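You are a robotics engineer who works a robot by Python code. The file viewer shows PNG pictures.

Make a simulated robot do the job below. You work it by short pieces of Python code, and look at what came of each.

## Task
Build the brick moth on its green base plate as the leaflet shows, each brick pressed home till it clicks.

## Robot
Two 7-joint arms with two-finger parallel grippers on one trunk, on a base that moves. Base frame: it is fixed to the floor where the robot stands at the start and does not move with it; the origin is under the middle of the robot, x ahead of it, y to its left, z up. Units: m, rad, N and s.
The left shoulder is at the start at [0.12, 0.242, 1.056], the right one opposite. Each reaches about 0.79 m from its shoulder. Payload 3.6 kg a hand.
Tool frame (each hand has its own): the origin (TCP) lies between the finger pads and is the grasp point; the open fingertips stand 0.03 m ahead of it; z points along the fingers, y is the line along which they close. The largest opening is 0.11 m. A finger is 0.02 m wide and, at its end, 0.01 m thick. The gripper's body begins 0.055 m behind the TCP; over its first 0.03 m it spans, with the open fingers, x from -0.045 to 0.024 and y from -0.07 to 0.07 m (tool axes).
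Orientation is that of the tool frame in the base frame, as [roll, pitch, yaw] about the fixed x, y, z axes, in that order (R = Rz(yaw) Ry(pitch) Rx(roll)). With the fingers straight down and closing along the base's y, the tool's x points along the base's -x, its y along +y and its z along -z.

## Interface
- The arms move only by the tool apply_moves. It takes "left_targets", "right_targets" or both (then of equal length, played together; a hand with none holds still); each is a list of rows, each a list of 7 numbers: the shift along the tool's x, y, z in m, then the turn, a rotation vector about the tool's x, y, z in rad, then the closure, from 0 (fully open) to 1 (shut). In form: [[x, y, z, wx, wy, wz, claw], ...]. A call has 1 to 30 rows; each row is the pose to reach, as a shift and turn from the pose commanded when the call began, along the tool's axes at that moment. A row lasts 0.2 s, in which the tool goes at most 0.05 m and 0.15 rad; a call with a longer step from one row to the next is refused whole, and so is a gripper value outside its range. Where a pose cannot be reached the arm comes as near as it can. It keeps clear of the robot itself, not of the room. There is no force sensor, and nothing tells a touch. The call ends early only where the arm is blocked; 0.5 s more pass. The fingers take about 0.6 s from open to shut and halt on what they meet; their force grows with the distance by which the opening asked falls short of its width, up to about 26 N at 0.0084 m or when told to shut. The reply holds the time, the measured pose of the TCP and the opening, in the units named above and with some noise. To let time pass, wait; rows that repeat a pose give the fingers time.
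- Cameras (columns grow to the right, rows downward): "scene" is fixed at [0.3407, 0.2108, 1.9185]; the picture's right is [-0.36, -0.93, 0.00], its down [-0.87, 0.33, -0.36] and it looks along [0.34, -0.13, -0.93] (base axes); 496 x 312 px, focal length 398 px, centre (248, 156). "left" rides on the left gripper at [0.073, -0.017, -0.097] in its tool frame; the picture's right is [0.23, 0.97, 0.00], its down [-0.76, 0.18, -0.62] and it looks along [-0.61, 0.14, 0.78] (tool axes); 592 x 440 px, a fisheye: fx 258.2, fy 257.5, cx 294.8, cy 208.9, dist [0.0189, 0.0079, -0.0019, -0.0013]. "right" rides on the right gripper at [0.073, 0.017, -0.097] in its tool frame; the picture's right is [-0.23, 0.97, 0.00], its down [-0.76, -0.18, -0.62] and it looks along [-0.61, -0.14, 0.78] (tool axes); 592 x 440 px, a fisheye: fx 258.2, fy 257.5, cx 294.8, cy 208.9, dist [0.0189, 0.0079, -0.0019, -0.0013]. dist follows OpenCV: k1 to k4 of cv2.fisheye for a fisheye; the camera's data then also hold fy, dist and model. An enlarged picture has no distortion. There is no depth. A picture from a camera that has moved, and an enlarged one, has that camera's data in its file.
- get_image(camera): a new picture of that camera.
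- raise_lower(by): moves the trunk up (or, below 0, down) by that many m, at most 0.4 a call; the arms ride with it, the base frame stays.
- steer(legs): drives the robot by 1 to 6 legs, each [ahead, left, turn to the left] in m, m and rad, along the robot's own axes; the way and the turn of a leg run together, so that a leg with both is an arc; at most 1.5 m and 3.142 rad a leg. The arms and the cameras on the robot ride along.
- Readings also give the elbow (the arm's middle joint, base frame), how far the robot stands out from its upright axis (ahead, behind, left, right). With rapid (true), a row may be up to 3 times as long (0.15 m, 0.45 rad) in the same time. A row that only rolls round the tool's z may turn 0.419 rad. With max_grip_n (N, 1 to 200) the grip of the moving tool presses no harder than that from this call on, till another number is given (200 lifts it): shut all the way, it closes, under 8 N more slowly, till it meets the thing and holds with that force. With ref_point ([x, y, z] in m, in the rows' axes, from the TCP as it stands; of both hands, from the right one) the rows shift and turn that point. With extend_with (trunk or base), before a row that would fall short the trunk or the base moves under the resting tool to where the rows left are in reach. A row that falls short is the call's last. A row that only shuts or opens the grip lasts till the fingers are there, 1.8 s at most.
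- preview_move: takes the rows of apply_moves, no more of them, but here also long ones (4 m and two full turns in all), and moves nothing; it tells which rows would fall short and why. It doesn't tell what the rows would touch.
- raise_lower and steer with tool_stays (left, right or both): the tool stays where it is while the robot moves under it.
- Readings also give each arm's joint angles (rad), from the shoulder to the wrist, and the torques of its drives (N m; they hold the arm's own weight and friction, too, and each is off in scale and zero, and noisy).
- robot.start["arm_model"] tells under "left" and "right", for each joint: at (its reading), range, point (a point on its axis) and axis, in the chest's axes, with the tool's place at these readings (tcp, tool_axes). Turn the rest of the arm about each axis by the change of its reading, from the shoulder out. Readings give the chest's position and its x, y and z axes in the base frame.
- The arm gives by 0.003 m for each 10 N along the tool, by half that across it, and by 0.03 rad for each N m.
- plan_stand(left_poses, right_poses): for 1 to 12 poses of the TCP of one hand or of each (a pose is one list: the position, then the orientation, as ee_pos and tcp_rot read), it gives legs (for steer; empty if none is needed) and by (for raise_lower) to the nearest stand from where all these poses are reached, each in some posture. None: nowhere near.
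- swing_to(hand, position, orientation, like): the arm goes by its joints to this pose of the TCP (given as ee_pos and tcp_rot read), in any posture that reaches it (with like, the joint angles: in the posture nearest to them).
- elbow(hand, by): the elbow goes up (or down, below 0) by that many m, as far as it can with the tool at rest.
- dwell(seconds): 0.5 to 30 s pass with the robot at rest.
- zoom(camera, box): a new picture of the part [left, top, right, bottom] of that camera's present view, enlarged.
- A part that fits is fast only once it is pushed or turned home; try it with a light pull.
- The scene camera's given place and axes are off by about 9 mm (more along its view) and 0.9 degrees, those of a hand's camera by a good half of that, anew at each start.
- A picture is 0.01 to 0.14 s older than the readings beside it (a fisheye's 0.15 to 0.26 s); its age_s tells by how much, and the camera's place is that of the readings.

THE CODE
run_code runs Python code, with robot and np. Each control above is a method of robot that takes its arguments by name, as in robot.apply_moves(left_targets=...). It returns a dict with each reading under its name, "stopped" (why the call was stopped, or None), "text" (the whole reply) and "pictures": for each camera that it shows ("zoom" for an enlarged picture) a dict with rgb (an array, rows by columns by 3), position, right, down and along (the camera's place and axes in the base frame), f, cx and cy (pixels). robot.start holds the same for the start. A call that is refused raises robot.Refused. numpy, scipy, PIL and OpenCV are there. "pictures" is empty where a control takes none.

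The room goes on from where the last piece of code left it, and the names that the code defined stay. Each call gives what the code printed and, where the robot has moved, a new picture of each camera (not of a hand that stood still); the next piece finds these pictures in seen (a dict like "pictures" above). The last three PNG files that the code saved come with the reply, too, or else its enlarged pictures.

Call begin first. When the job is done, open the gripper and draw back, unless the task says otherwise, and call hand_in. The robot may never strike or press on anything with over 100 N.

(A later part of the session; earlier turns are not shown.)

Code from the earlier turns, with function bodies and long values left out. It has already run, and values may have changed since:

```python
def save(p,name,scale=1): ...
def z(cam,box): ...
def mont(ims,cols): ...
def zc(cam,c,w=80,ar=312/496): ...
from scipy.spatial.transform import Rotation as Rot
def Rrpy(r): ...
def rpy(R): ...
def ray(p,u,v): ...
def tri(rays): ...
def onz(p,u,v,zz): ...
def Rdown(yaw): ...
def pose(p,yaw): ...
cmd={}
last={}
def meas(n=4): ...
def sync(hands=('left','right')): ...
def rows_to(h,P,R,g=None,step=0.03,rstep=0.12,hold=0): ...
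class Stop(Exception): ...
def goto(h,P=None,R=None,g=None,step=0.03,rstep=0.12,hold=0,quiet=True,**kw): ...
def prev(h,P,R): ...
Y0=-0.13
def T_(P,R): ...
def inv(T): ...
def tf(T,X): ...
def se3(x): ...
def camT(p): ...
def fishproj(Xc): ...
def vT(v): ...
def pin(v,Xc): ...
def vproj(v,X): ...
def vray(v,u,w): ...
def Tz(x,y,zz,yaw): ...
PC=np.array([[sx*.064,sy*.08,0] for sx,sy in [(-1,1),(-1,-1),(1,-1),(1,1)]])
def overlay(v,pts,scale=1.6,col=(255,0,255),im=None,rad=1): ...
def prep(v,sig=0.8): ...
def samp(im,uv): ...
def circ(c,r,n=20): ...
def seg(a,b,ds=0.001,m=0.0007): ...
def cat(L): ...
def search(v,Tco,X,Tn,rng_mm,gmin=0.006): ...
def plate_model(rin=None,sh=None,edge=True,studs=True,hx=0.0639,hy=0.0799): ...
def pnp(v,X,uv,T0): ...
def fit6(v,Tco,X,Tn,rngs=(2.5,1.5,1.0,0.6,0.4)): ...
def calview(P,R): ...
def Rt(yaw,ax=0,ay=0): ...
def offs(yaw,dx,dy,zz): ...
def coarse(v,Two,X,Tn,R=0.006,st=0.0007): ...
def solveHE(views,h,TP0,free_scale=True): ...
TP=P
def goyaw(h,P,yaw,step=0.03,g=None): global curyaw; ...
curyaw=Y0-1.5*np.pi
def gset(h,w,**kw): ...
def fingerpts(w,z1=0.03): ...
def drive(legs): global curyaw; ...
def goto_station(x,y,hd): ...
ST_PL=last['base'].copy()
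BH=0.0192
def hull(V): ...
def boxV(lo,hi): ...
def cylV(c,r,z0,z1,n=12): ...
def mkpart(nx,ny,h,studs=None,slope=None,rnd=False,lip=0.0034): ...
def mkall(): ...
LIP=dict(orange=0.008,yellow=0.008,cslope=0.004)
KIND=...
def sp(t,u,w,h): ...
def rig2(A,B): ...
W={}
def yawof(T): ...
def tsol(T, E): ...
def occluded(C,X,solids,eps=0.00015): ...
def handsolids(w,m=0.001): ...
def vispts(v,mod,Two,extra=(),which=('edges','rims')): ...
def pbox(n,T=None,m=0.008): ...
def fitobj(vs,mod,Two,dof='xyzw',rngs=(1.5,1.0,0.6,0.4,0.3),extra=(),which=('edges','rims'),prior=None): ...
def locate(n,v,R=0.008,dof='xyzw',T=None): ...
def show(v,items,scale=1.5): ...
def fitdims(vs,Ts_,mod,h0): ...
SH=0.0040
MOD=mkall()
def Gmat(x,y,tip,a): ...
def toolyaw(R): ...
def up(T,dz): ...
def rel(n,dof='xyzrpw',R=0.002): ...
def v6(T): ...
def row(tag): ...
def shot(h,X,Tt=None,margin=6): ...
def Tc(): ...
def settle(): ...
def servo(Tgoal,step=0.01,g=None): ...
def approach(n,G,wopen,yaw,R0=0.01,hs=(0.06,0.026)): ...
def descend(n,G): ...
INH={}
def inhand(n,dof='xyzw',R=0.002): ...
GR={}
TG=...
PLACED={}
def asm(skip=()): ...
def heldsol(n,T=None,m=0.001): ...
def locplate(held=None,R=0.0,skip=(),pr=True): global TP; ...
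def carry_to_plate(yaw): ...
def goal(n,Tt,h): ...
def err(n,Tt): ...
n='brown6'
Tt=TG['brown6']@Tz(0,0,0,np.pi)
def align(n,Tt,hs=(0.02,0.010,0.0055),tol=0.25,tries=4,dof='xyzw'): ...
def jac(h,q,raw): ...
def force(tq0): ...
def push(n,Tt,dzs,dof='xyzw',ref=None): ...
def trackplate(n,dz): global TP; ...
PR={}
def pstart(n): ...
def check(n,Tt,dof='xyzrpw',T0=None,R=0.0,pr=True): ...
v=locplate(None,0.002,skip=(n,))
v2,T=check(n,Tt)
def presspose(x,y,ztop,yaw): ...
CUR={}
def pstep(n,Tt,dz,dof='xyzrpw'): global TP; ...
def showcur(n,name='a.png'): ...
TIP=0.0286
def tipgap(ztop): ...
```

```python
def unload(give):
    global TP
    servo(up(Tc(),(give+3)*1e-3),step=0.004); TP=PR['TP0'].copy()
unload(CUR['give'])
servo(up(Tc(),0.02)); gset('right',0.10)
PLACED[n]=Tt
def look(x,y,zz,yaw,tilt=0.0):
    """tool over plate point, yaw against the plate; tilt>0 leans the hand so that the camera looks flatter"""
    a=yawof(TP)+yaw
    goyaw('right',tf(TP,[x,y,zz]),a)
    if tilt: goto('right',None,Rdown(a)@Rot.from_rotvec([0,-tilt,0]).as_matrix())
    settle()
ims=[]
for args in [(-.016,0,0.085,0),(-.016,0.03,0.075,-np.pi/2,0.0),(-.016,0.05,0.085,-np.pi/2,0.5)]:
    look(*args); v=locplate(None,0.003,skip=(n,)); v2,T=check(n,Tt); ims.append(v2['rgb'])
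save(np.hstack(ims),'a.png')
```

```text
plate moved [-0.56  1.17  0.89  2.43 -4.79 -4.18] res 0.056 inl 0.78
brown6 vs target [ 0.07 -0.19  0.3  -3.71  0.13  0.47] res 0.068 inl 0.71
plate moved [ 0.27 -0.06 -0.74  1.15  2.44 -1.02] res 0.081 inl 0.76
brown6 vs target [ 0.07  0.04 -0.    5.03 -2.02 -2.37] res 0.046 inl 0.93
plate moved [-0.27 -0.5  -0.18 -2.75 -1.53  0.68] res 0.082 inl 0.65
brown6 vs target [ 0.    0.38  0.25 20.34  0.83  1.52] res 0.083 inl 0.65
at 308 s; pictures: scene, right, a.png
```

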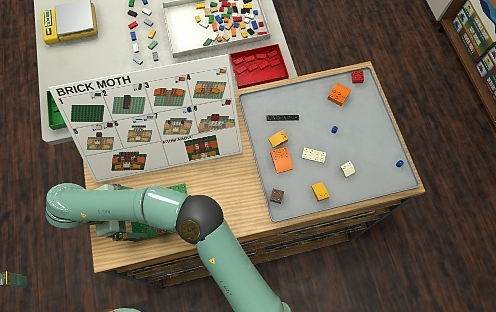

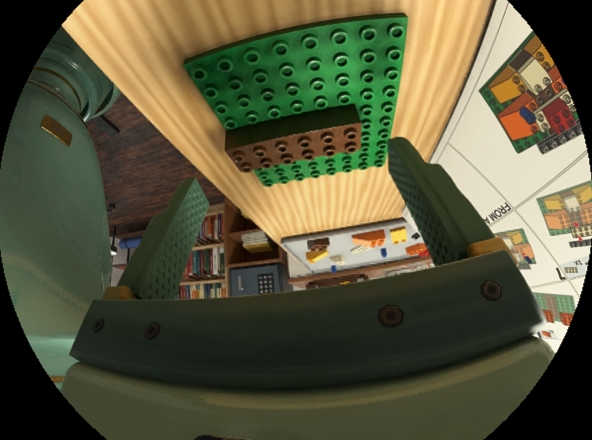

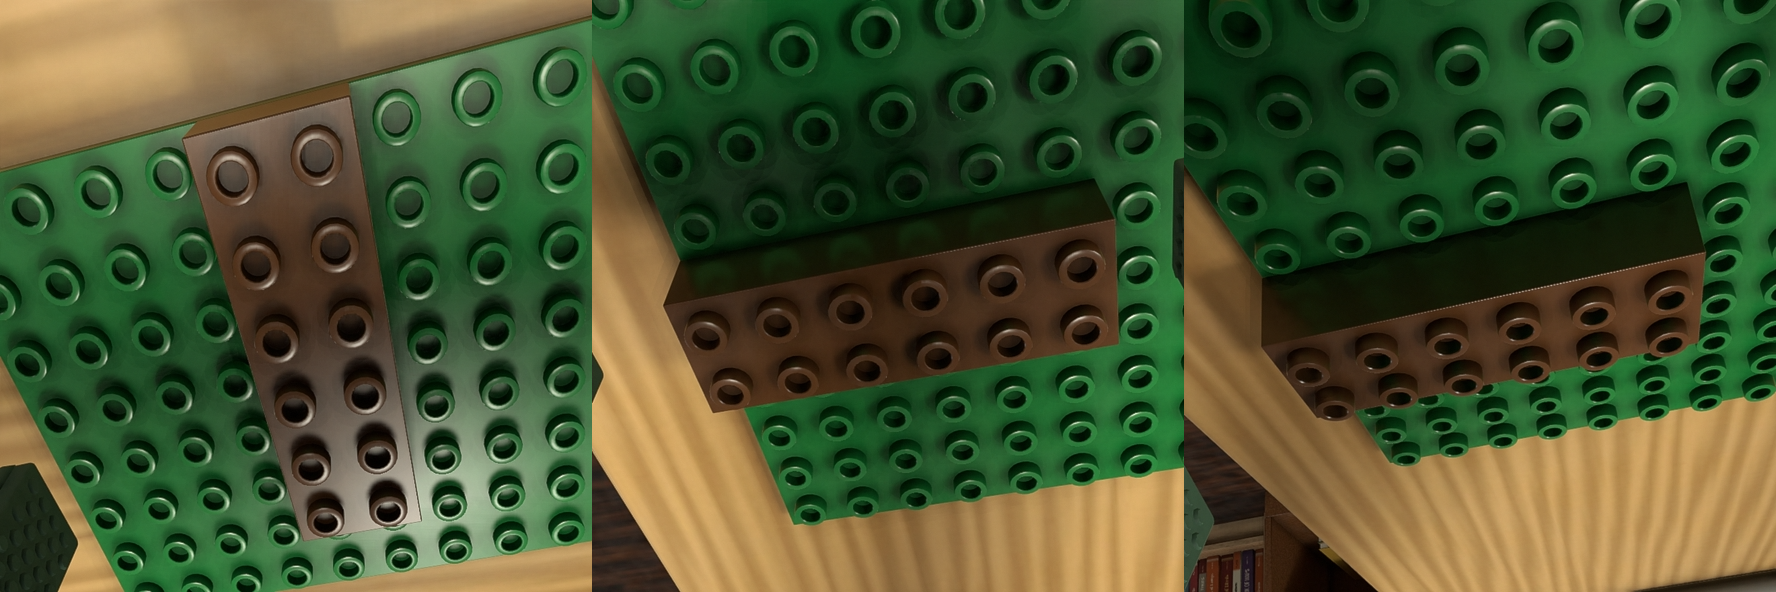

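```python
def station(s,f=0.0,dh=0.0):
    c,si=np.cos(ST_PL[2]),np.sin(ST_PL[2]); return (ST_PL[0]+c*f-si*s,ST_PL[1]+si*f+c*s,ST_PL[2]+dh)
def to_tray(st,yaw):
    if cmd['right'][0][2]<1.0: servo(up(Tc(),1.0-cmd['right'][0][2]),step=0.02)
    b=last['base'];c,s=np.cos(b[2]),np.sin(b[2]); loc=np.array([0.50,-0.10])
    goyaw('right',[b[0]+c*loc[0]-s*loc[1],b[1]+s*loc[0]+c*loc[1],1.01],yaw); settle()
    goto_station(*st)
servo(up(Tc(),0.04)); goto('right',None,Rdown(curyaw))
to_tray(station(-0.28),Y0)
n='or2'; G=Gmat(0,-0.004,0.0065,-np.pi/2); GR[n]=G
goyaw('right',W[n][:3,3]+[0,0,0.09],-1.3); settle(); v=shot('right',pbox(n,m=0.015)); W[n]=locate(n,v,0.012)
save(np.hstack([show(v,[(MOD['orange'],W[n])])]),'a.png')
```

```text
base [ 0.1225  0.1456 -0.139 ] right [ 0.6009 -0.0197  1.012 ] yaw -0.1325926535897933
or2 pos [677.0189 -24.7683 865.9177] rpy [0.     0.     1.4881] res 0.045 inl 0.78
at 325 s; pictures: scene, right, left, a.png
```

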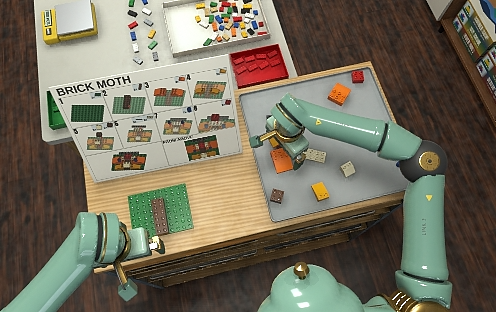

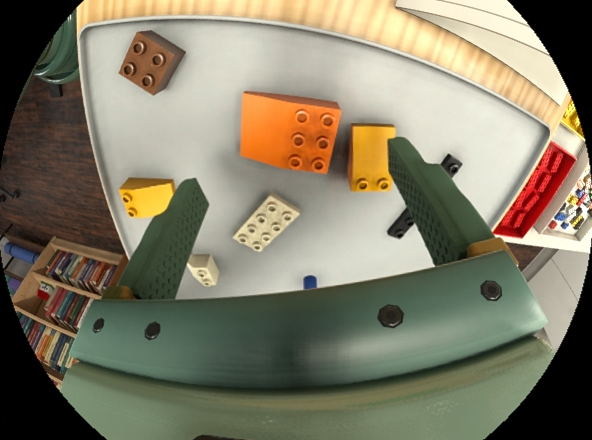

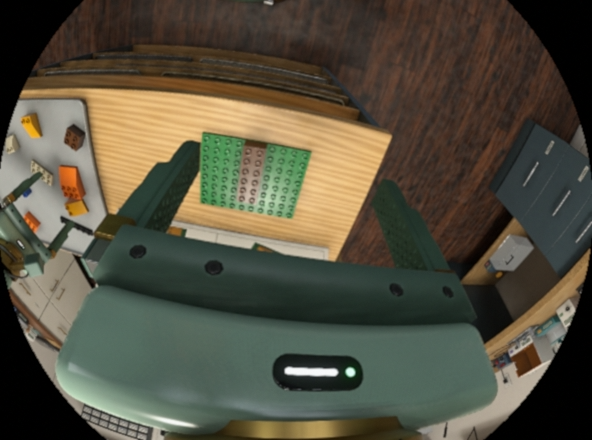

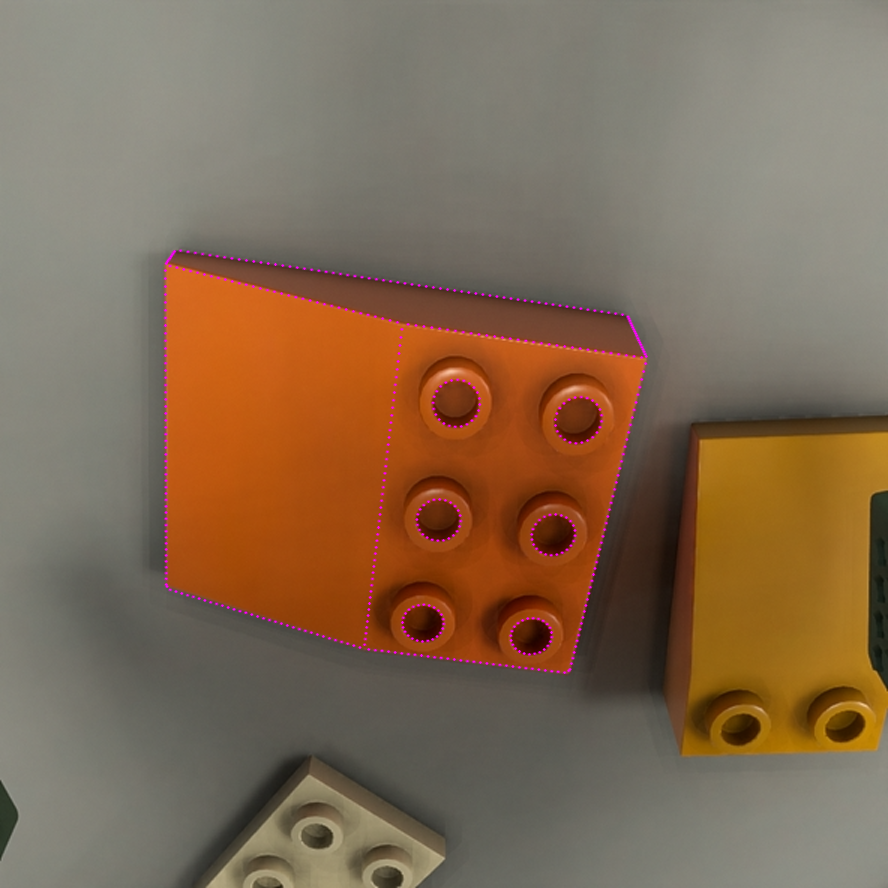

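```python
def scanlip(n,v,vals):
    k=KIND[n];res=[]
    for l in vals:
        LIP[k]=l; m=mkall()[k]; T,e,fr=fitobj(v,m,W[n],'xyzw',rngs=(1.0,0.5,0.3)); res.append((fr,l,e))
    print(k,[(round(l*1e3,1),round(f,2),round(e,3)) for f,l,e in res]); LIP[k]=max(res)[1]; MOD[k]=mkall()[k]
scanlip('or2',v,np.arange(0.0068,0.0090,0.0003))
for k in ('y1','cream','brown2','y2'):
    vv=shot('right',pbox(k,m=0.012)); W[k]=locate(k,vv,0.008)
    if k=='y2': scanlip(k,vv,np.arange(0.0068,0.0090,0.0003))
v1=approach(n,G,0.062,-0.1,0.003)
v2=descend(n,G)
save(np.hstack([show(v1,[(MOD['orange'],W[n])]),show(v2,[(MOD['orange'],W[n])])]),'a.png')
```

```text
orange [(np.float64(6.8), np.float64(0.9), np.float64(0.037)), (np.float64(7.1), np.float64(0.89), np.float64(0.036)), (np.float64(7.4), np.float64(0.87), np.float64(0.044)), (np.float64(7.7), np.float64(0.81), np.float64(0.043)), (np.float64(8.0), np.float64(0.78), np.float64(0.047)), (np.float64(8.3), np.float64(0.75), np.float64(0.05)), (np.float64(8.6), np.float64(0.74), np.float64(0.052)), (np.float64(8.9), np.float64(0.72), np.float64(0.056))]
y1 pos [740.3183 -40.5903 865.6291] rpy [0.    0.    0.093] res 0.058 inl 0.7
cream pos [ 659.5996 -117.0404  865.8419] rpy [ 0.      0.     -0.6187] res 0.049 inl 0.92
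brown2 pos [585.3781  27.7862 865.8022] rpy [ 0.      0.     -0.6421] res 0.022 inl 0.94
y2 pos [555.7128 -87.812  865.3655] rpy [ 0.      0.     -1.6035] res 0.077 inl 0.59
yellow [(np.float64(6.8), np.float64(0.7), np.float64(0.058)), (np.float64(7.1), np.float64(0.65), np.float64(0.082)), (np.float64(7.4), np.float64(0.61), np.float64(0.081)), (np.float64(7.7), np.float64(0.63), np.float64(0.08)), (np.float64(8.0), np.float64(0.59), np.float64(0.073)), (np.float64(8.3), np.float64(0.56), np.float64(0.075)), (np.float64(8.6), np.float64(0.56), np.float64(0.074)), (np.float64(8.9), np.float64(0.56), np.float64(0.078))]
or2 pos [678.2955 -25.1538 865.3535] rpy [0.     0.     1.4947] res 0.04 inl 0.89
or2 pos [678.4143 -25.8066 866.3345] rpy [0.     0.     1.4923] res 0.047 inl 0.85
tool off (mm) [  0.17   0.65 -25.02   0.     0.    -2.42] q [ 2.192  0.36  -1.854  1.461 -1.78   1.751 -2.705]
or2 pos [677.4721 -24.9963 865.845 ] rpy [0.     0.     1.4897] res 0.051 inl 0.82
tool off (mm, mrad) [-1.   -0.72 -0.49  0.    0.   -2.56]
at 332 s; pictures: scene, right, a.png
```

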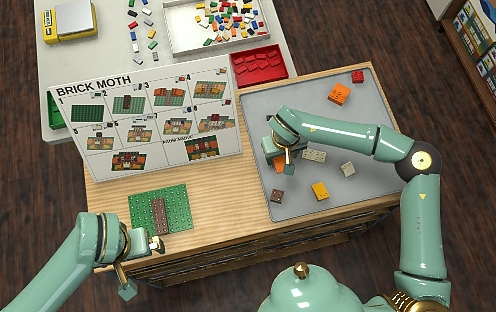

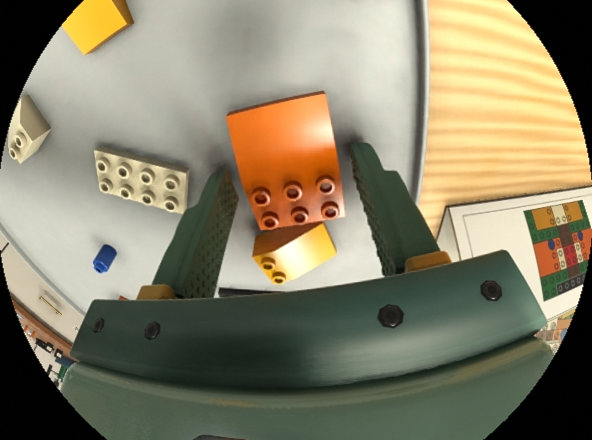

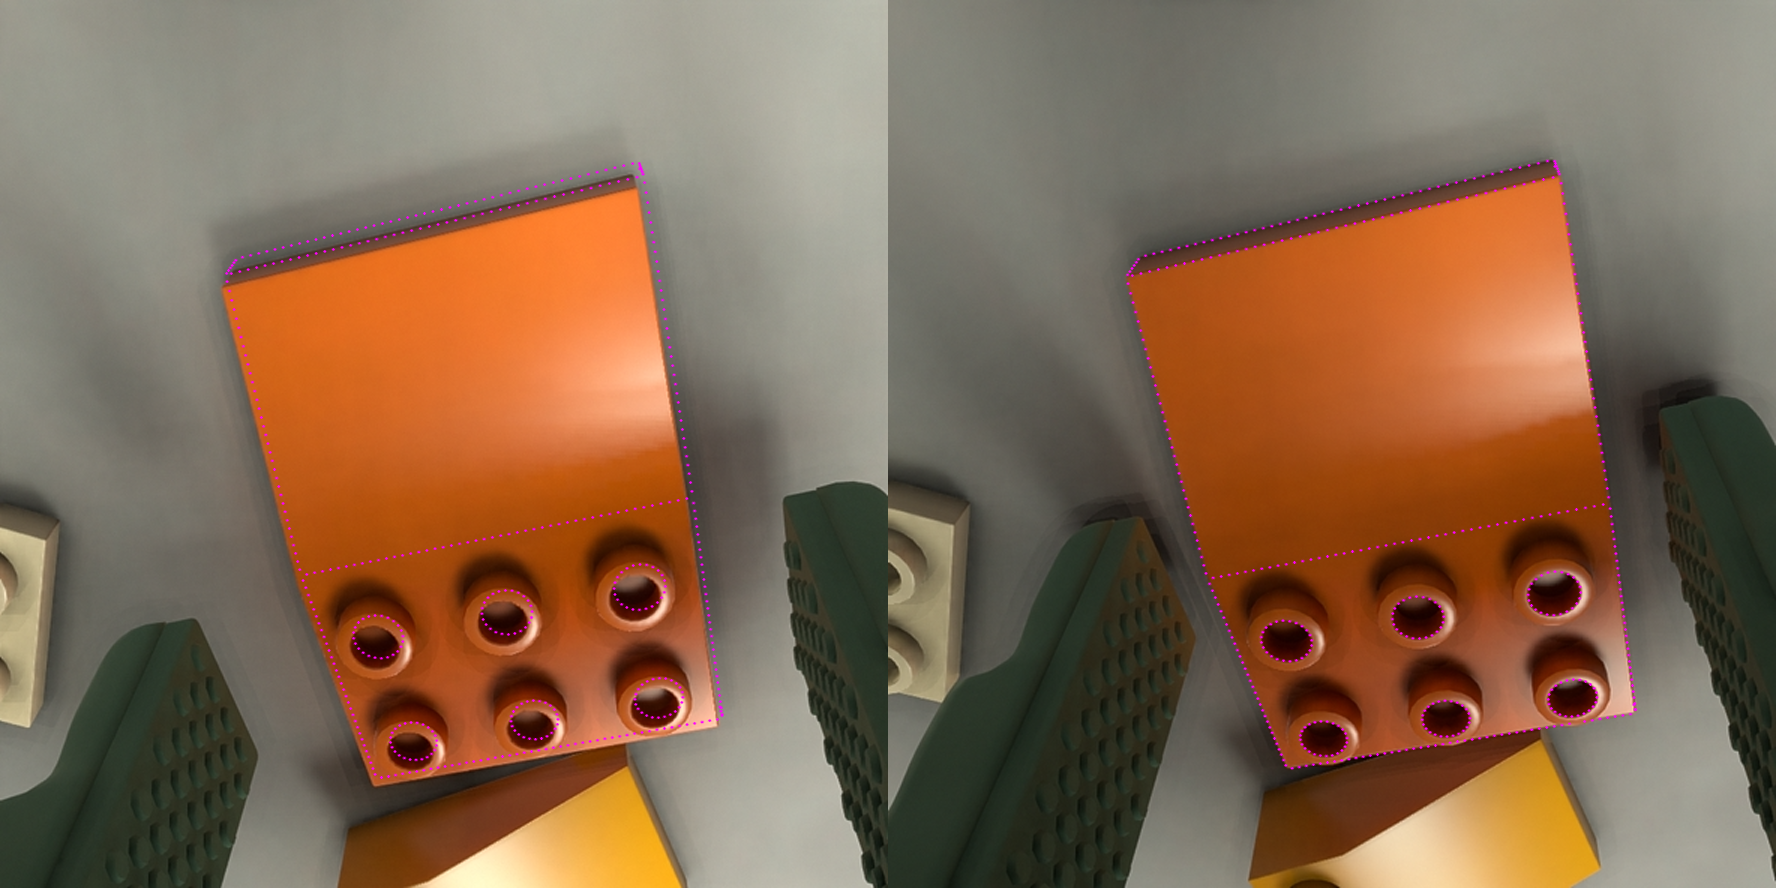

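```python
def scanlip(n,v,vals):
    k=KIND[n];res=[]
    for l in vals:
        LIP[k]=l; m=mkall()[k]; T,e,fr=fitobj(v,m,W[n],'xyzw',rngs=(1.0,0.5,0.3)); res.append((fr,l,e))
    print(k,' | '.join('%.1f %.2f %.3f'%(l*1e3,f,e) for f,l,e in res)); LIP[k]=max(res)[1]; MOD[k]=mkall()[k]
scanlip('or2',v,np.arange(0.0058,0.0075,0.0002)); scanlip('or2',v2,np.arange(0.0058,0.0075,0.0002)); scanlip('y2',vv,np.arange(0.0055,0.0072,0.0003))
def grab(n,G,force=200):
    GR[n]=G; INH[n]=inv(Tc())@W[n]
    goto('right',g=1.0,max_grip_n=force); settle()
    dof='xyz' if MOD[KIND[n]]['rnd'] else 'xyzw'
    v1,T1=inhand(n,dof); servo(up(Tc(),0.03),step=0.006); v2,T2=inhand(n,dof)
    if not MOD[KIND[n]]['rnd']: print('6dof',v6(G@inv(Tc())@fitobj(v2,MOD[KIND[n]],T2,'xyzrpw')[0]).round(2))
    return v2,T2
v2,T2=grab(n,G)
save(show(v2,[(MOD[KIND[n]],T2)]),'a.png')
```

```text
orange 5.8 0.74 0.053 | 6.0 0.78 0.051 | 6.2 0.82 0.050 | 6.4 0.85 0.051 | 6.6 0.88 0.045 | 6.8 0.90 0.037 | 7.0 0.89 0.036 | 7.2 0.89 0.040 | 7.4 0.87 0.044
orange 5.8 0.70 0.060 | 6.0 0.71 0.062 | 6.2 0.72 0.057 | 6.4 0.78 0.049 | 6.6 0.83 0.047 | 6.8 0.82 0.051 | 7.0 0.81 0.048 | 7.2 0.81 0.061 | 7.4 0.78 0.074
yellow 5.5 0.60 0.065 | 5.8 0.60 0.081 | 6.1 0.64 0.085 | 6.4 0.68 0.065 | 6.7 0.70 0.055 | 7.0 0.70 0.072
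in hand, vs nominal [ 0.1   0.7  -0.53 -0.    0.   -0.29] res 0.054 inl 0.72 w 46.3
in hand, vs nominal [ 0.1   0.68 -0.57  0.   -0.   -0.85] res 0.052 inl 0.71 w 46.3
6dof [ 0.22  0.93 -0.44 14.1  -5.39 -0.82]
at 336 s; pictures: scene, right, a.png
```

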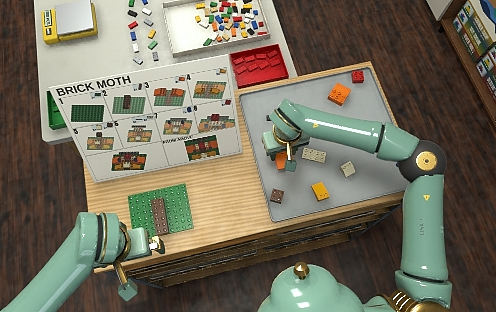

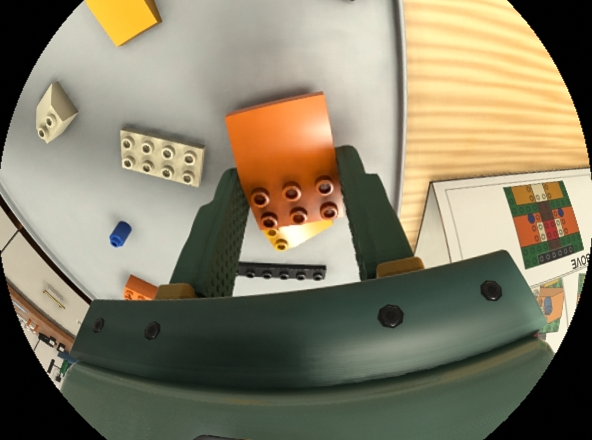

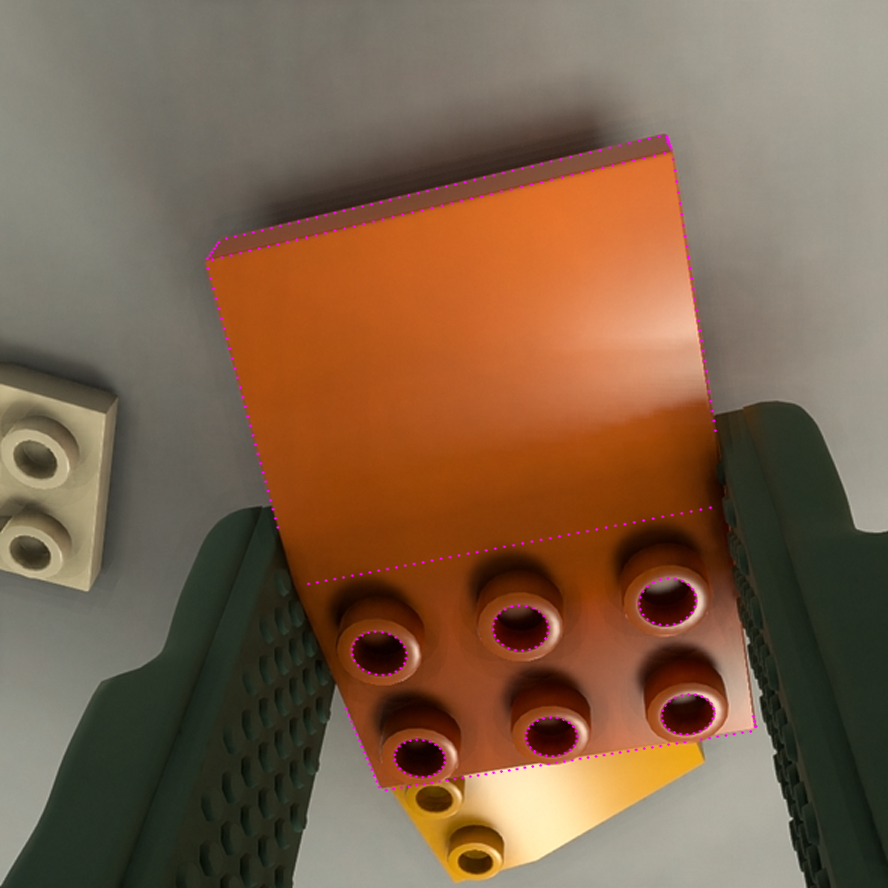

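```python
LIP['orange']=LIP['yellow']=0.00672; MOD=mkall()
def align(n,Tt,side=(0,0),hs=(0.032,0.012),hf=0.0058,tol=0.25,tries=6):
    S=Tz(side[0],side[1],0,0)
    for h in hs:
        servo(goal(n,S@Tt,h),step=0.006); locplate(n,0.002,pr=False); e=err(n,Tt); print(h,'err',e.round(2))
    servo(goal(n,Tt,hf+0.003),step=0.003); locplate(n,0.002,pr=False); print('near',err(n,Tt).round(2))
    rnd=MOD[KIND[n]]['rnd']
    for i in range(tries):
        if i: servo(goal(n,Tt,hf+0.003),step=0.004)
        servo(goal(n,Tt,hf),step=0.004); locplate(n,0.0015,pr=False); e=err(n,Tt); print(hf,'err',e.round(2))
        if np.hypot(e[0],e[1])<tol*(1+0.15*i) and (abs(e[5])<6+i or rnd): break
    return e
def hover(n,Tt,yaw,h=0.05):
    carry_to_plate(yaw)
    Tg=goal(n,Tt,h); a=toolyaw(Tg[:3,:3]); a+=2*np.pi*np.round((curyaw-a)/(2*np.pi))
    assert abs(a-curyaw)<0.3,(a,curyaw)
    servo(Tg,step=0.02)
    v=locplate(n,0.005); v2,T2=inhand(n,'xyz' if MOD[KIND[n]]['rnd'] else 'xyzw'); print(err(n,Tt).round(2),last['right_q'])
    return v,v2,T2
Tt=TG['or_L']
v,v2,T2=hover(n,Tt,Y0-np.pi/2)
e=align(n,Tt,(0,0.0025))
v=locplate(n); v2,T2=inhand(n); print(err(n,Tt).round(2))
save(np.hstack([show(v,[(asm(),TP)]),show(v2,[(MOD[KIND[n]],T2)])]),'a.png')
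```

```text
base [ 0.1534  0.4267 -0.122 ] right [0.6421 0.2823 1.0098] yaw -1.6965926535897935
plate moved [ 0.71  1.07  1.3  -0.48 -1.12 -4.31] res 0.065 inl 0.79
in hand, vs nominal [ 0.19  0.91 -0.46  0.    0.   -0.74] res 0.046 inl 0.81 w 46.3
[-0.77 -0.83 48.83  0.48  1.12  4.42] [ 2.162  0.141 -1.67   1.475 -1.862  1.871 -0.855]
0.032 err [-0.24  3.   31.87  1.21  2.83 -5.54]
0.012 err [ 0.27  2.11 11.93 -0.62 -6.5   4.86]
near [0.52 0.5  9.27 1.45 2.45 4.16]
0.0058 err [-0.06 -0.07  5.65  1.46  3.85 -4.19]
plate moved [-0.03  0.    0.04 -0.45 -0.36 -0.16] res 0.08 inl 0.78
in hand, vs nominal [ 0.19  0.9  -0.45  0.    0.   -0.74] res 0.048 inl 0.8 w 46.3
[-0.04 -0.08  5.63  1.9   4.21 -4.03]
at 355 s; pictures: scene, right, left, a.png
```

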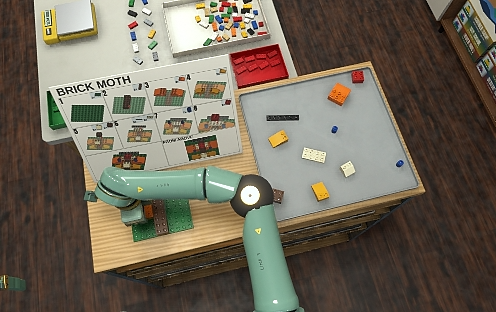

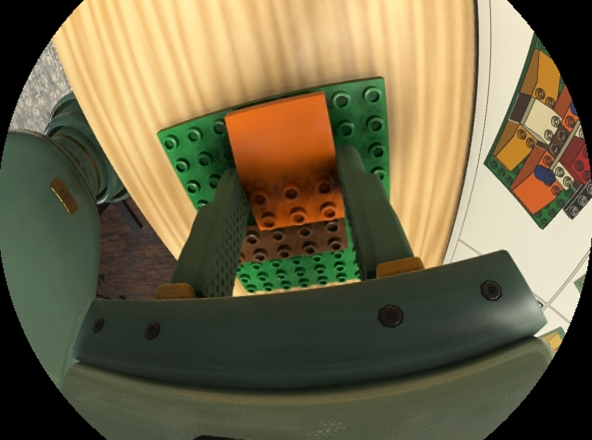

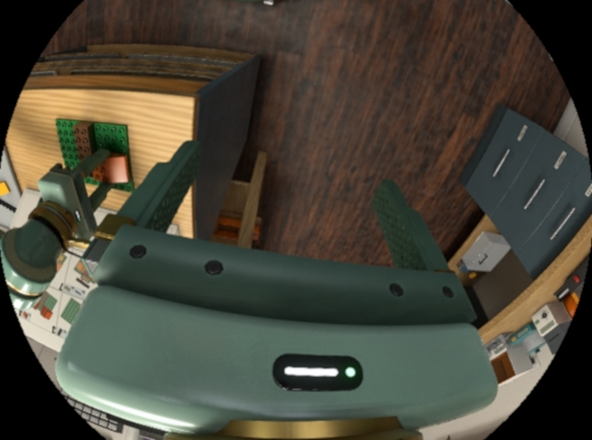

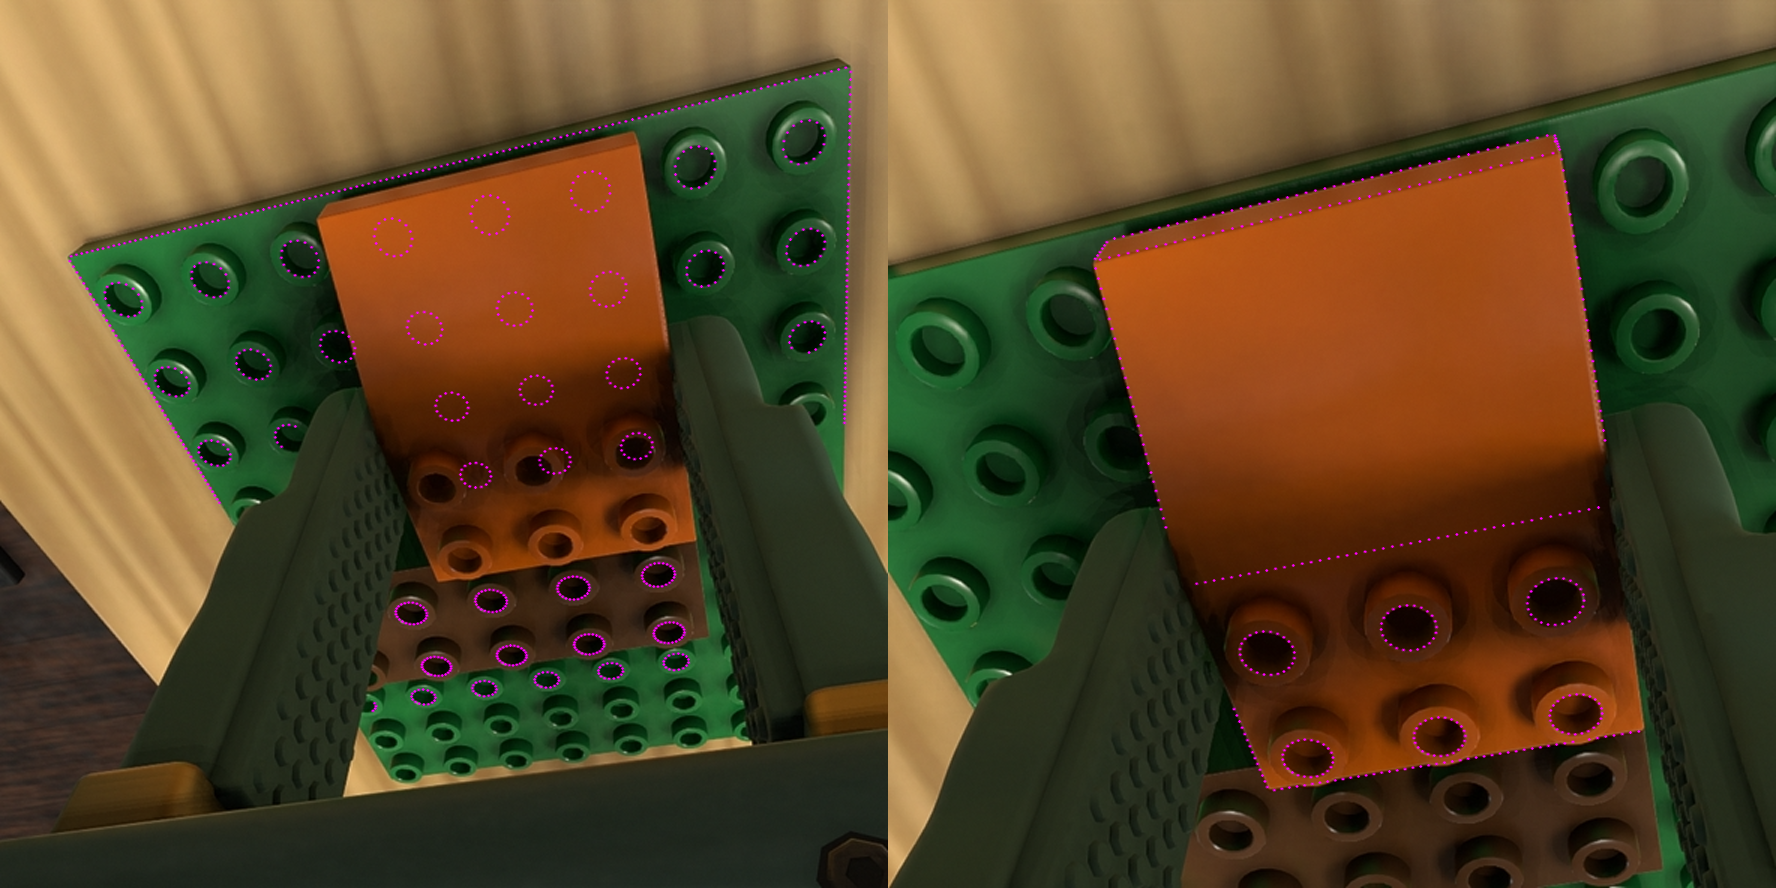

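```python
pstart(n)
v,v2,T=push(n,Tt,[2,2,3,3,3])
save(np.hstack([show(v,[(asm(),TP)]),show(v2,[(MOD[KIND[n]],T)])]),'a.png')
```

```text
err [0.09 0.2  3.88 2.1  4.6  0.08] slip [-0.01 -0.02 -0.03] give 0.28 F [-0.5 -0.2  2.2] inl 0.77 0.78
err [ 0.1   0.18  3.76  3.85  1.65 -0.18] slip [-0.01 -0.02 -0.01] give 2.02 F [1.2 0.7 6. ] inl 0.8 0.78
err [ 0.11  0.18  3.57  5.44 -0.61 -0.34] slip [ 0.   -0.02 -0.01] give 4.75 F [ 1.6  0.3 13. ] inl 0.78 0.77
err [ 0.11  0.19  3.31  3.28 -5.9  -0.65] slip [-0.01 -0.01 -0.01] give 7.55 F [ 1.1 -0.8 19.5] inl 0.79 0.79
err [ 0.11  0.2   3.29  3.45 -7.61 -0.51] slip [ 0.01 -0.01  0.02] give 10.47 F [ 1.4 -1.1 24. ] inl 0.77 0.79
at 371 s; pictures: scene, a.png
```

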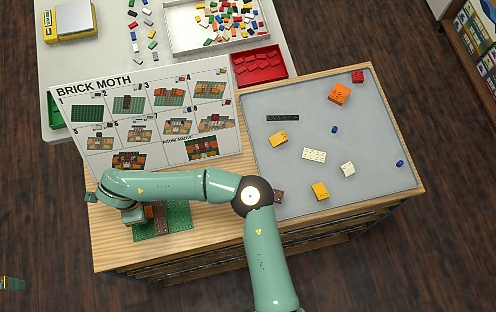

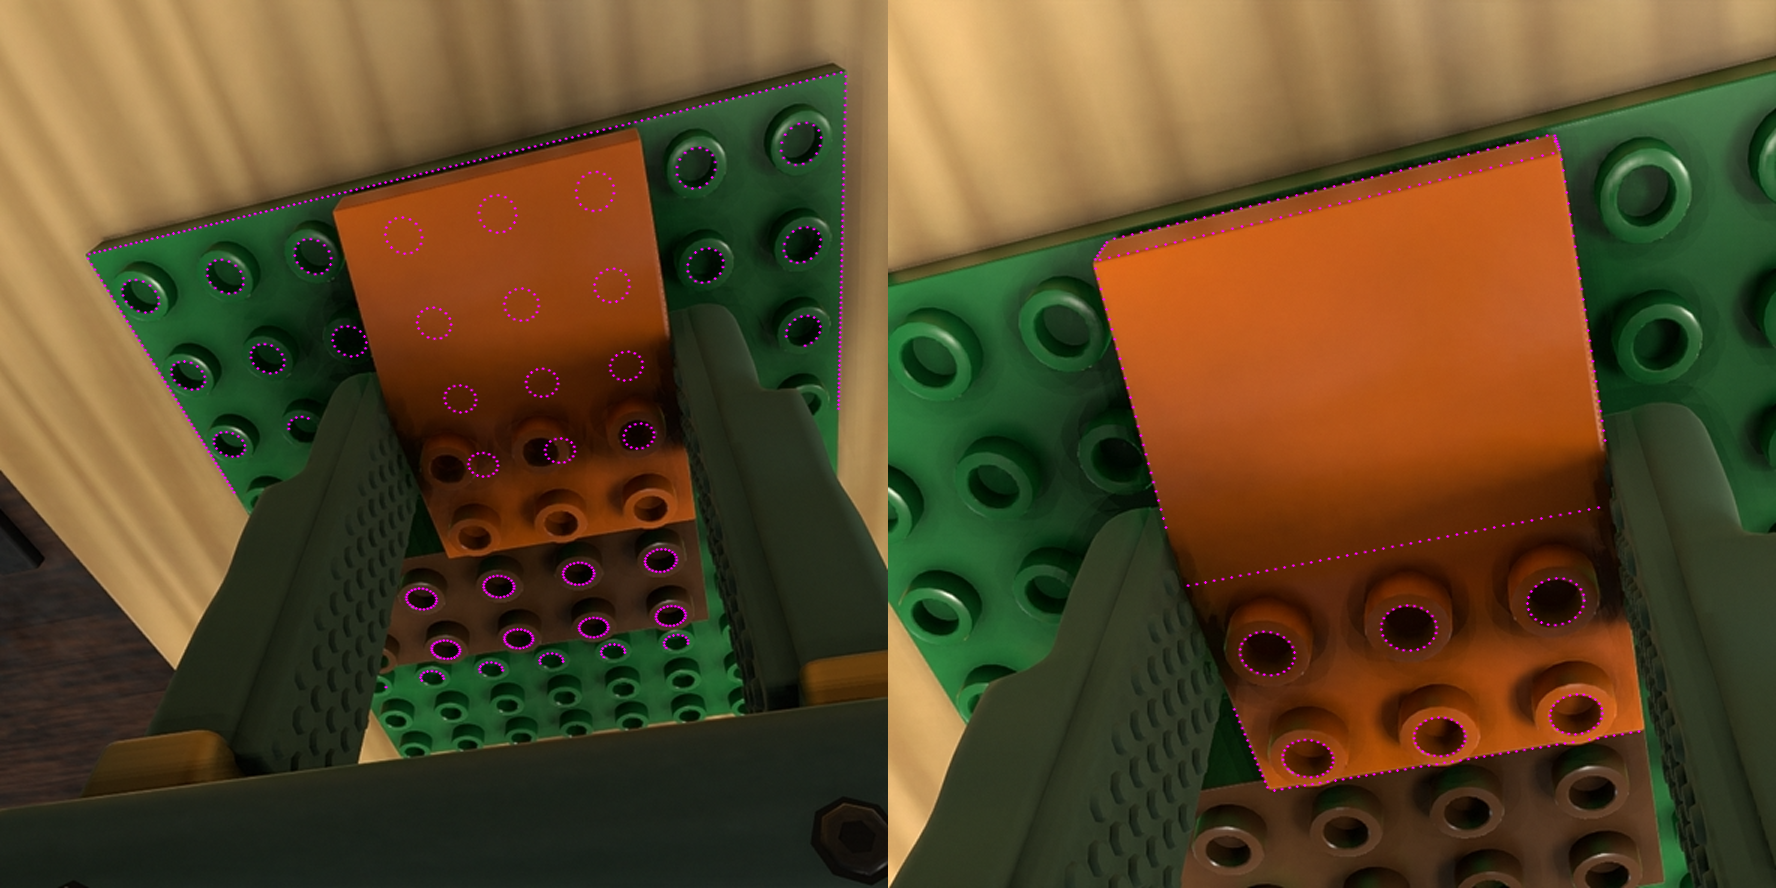

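```python
TIP=0.0291
def release(n,Tt,wopen,rise=0.03):
    global TP
    give=(PR['z0']-TP[2,3]); Trel=inv(TP)@Tc()@INH[n]
    if give>0.001: servo(up(Tc(),give-0.0008),step=0.003); TP=up(TP,give-0.0008)
    gset('right',wopen,hold=1); settle()
    servo(up(Tc(),rise),step=0.004)
    PLACED[n]=Trel
    v=locplate(None,0.003,skip=(n,)); v2,T=check(n,Tt); PLACED[n]=inv(TP)@T
    return v,v2,T
def pstep2(n,dz,ztop):
    global TP
    servo(up(Tc(),-dz*1e-3),step=0.002); meas(3)
    v=shot('right',tf(TP,np.r_[PC,PC*0.8+[0,0,0.025]]),margin=8); A=asm(skip=(n,)); best=None
    for d in (dz,dz-1.5,dz-3,0):
        T,e,fr=fitobj(v,A,up(TP,-d*1e-3),'xyzrpw',rngs=(1.2,0.8,0.5,0.3))
        if best is None or fr>best[2]: best=(T,e,fr)
        if fr>PR['fr']-0.03: break
    if best[2]<0.55:
        for d in (dz,dz-2,dz-4,0):
            T=up(TP,-d*1e-3);T=coarse(v,T,*[a[::2] for a in vispts(v,A,T)],0.004,0.0006)
            T,e,fr=fitobj(v,A,T,'xyzrpw',rngs=(1.2,0.8,0.5,0.3))
            if fr>best[2]: best=(T,e,fr)
    TP=best[0];PR['fr']=best[2]
    D=v6(inv(PR['TP0'])@TP); give=-D[2]; F=force(PR['tq']); g=tipgap(ztop)
    print('tipgap',round(g,2),'give',round(give,1),'side',D[:2].round(1),'F',F.round(0),'inl',round(best[2],2))
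    CUR.update(v=v,give=give,F=F[2],g=g); return g,give,F[2]
def presstop(n,Tt,xy,yaw,w,steps,maxgive=22,extra=2.5,ztop=None):
    """xy: plate coordinates; yaw against the plate"""
    if ztop is None: ztop=Tt[2,3]+MOD[KIND[n]]['h']+SH
    g0=max(0,PLACED[n][2,3]-Tt[2,3])
    gset('right',w)
    P=lambda h:TP@T_([xy[0],xy[1],ztop+g0+h+TIP],Rdown(yaw))
    servo(P(0.006),step=0.006); locplate(None,0.002,skip=(n,),pr=False)
    servo(P(0.002),step=0.004); locplate(None,0.002,skip=(n,),pr=False); print('start',v6(inv(P(0))@Tc()).round(1))
    pstart(None); PR['fr']=0.85
    for dz in steps:
        if CUR.get('on') and CUR['give']+dz>maxgive: break
        g,give,F=pstep2(n,dz,ztop); CUR['on']=True
        if g<0.7 and give>2:
            PLACED[n]=Tt
            if extra: pstep2(n,extra,ztop)
            break
        if F>52: break
    CUR['on']=False
    unload(CUR['give'])
def verify(n,Tt,yaws,h=0.075,off=0.025):
    servo(up(Tc(),0.02)); gset('right',0.10); ims=[]; E=[]
    PLACED[n]=Tt
    for yw in yaws:
        c=Tt[:3,3]; look(c[0]-off*np.cos(yw),c[1]-off*np.sin(yw),max(c[2]+h,0.085),yw); locplate(None,0.003,skip=(n,),pr=False); v2,T=check(n,Tt,'xyzw'); ims.append(show(v2,[(MOD[KIND[n]],TP@Tt)],1.2))
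    save(np.hstack(ims),'b.png')
v,v2,T=release(n,Tt,0.056)
presstop(n,Tt,(0.008,0.045),-np.pi/2,0.021,[4,5,4,3,2,1.5,1.5,1.5,1.5,1.5])
verify(n,Tt,[-np.pi/2,0])
```

```text
plate moved [  0.82   0.12   0.97   2.58 -10.52   1.35] res 0.077 inl 0.73
or2 vs target [ 0.03  0.28  3.6   9.51 -2.05 -2.28] res 0.04 inl 0.89
start [ 0.3  0.1 -1.7  3.9  1.5 -0. ]
tipgap 3.18 give 1.8 side [-0.5  0.7] F [ 1. -1.  5.] inl 0.85
tipgap 3.03 give 6.7 side [-0.6  0.7] F [ 1. -3. 15.] inl 0.83
tipgap 2.99 give 10.6 side [-0.6  0.7] F [ 1. -3. 24.] inl 0.83
tipgap 2.82 give 13.4 side [-0.6  0.8] F [ 1. -4. 30.] inl 0.84
tipgap 1.94 give 14.4 side [-0.6  1.1] F [ 1. -5. 33.] inl 0.85
tipgap 1.86 give 15.8 side [-0.6  1.1] F [-0. -4. 37.] inl 0.86
tipgap 0.39 give 15.9 side [-0.6  0.8] F [-0. -3. 36.] inl 0.83
tipgap 0.33 give 18.4 side [-0.6  0.8] F [-0. -4. 41.] inl 0.85
or2 vs target [0.11 0.07 0.99 0.   0.   0.36] res 0.061 inl 0.72
or2 vs target [-0.16 -0.1   0.84  0.   -0.   -6.15] res 0.071 inl 0.76
at 413 s; pictures: scene, right, b.png
```

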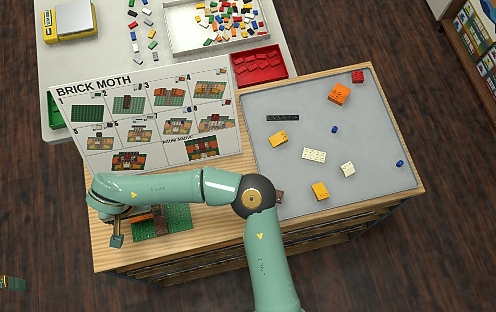

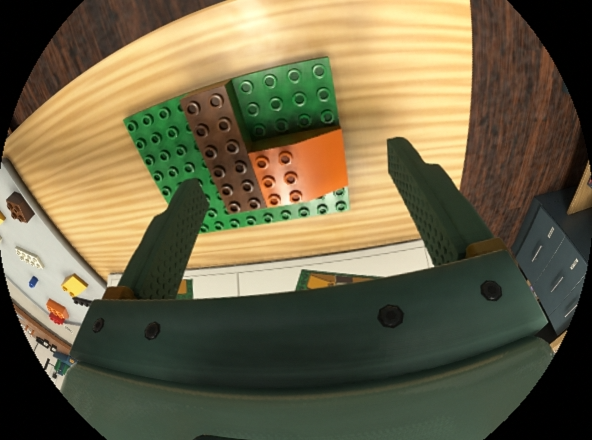

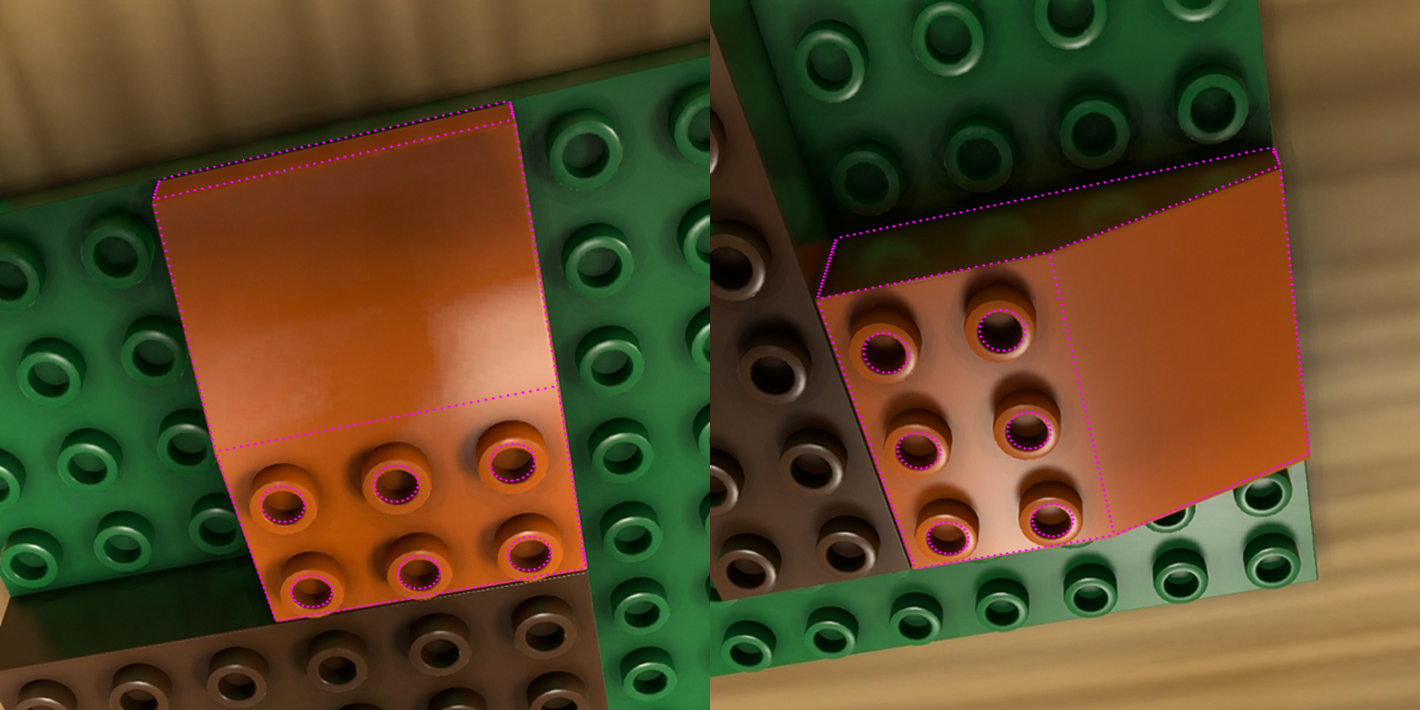

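```python
def regview(n,Tt,m=0.006):
    locplate(None,0.003,skip=(n,),pr=False)
    v=shot('right',pbox(n,TP@Tt,m)); v['Tc']=inv(TP)@vT(v); v['Tt']=inv(TP)@v['Tt']; return v
def multi(n,Tt,vs,pr=True):
    mod=MOD[KIND[n]]; ex=[tsol(Tp,e) for k,Tp in PLACED.items() if k!=n for e in MOD[KIND[k]]['solids']]
    best=max([fitobj(vs,mod,up(Tt,dz*1e-3),'xyz' if mod['rnd'] else 'xyzrpw',rngs=(1.0,0.6,0.4,0.3),extra=ex) for dz in (0,1.5,3)],key=lambda r:r[2])
    E=inv(Tt)@best[0]; cor=tf(E,[[sx*mod['hx'],sy*mod['hy'],0] for sx,sy in[(-1,-1),(-1,1),(1,1),(1,-1)]])[:,2]*1e3
    if pr: print(n,'multi',v6(E).round(2),'corner gaps (--,-+,++,+-)',cor.round(2),'res',round(best[1],3),'inl',round(best[2],2))
    return best[0],cor
def lookat(c,yw,h=0.075,off=0.025,tilt=0.0):
    look(c[0]-off*np.cos(yw),c[1]-off*np.sin(yw),max(c[2]+h,0.085),yw,tilt)
vs=[regview(n,Tt)]
lookat(Tt[:3,3],-np.pi/2,off=0.04,tilt=0.45); vs.append(regview(n,Tt))
ve=shot('right',tf(TP,boxV((-.02,.07,-.007),(.035,.082,.01))))
goto('right',None,Rdown(curyaw))
lookat(Tt[:3,3],-np.pi,off=0.0); vs.append(regview(n,Tt))
T,cor=multi(n,Tt,vs)
save(np.hstack([show(v,[(MOD[KIND[n]],T)],1.0) for v in vs]),'a.png'); save(ve['rgb'][::-1,::-1],'b.png',1.5)
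```

```text
or2 multi [-0.03  0.09  0.65 17.4   1.32  1.1 ] corner gaps (--,-+,++,+-) [0.13 1.24 1.17 0.07] res 0.062 inl 0.78
at 422 s; pictures: scene, right, a.png, b.png
```

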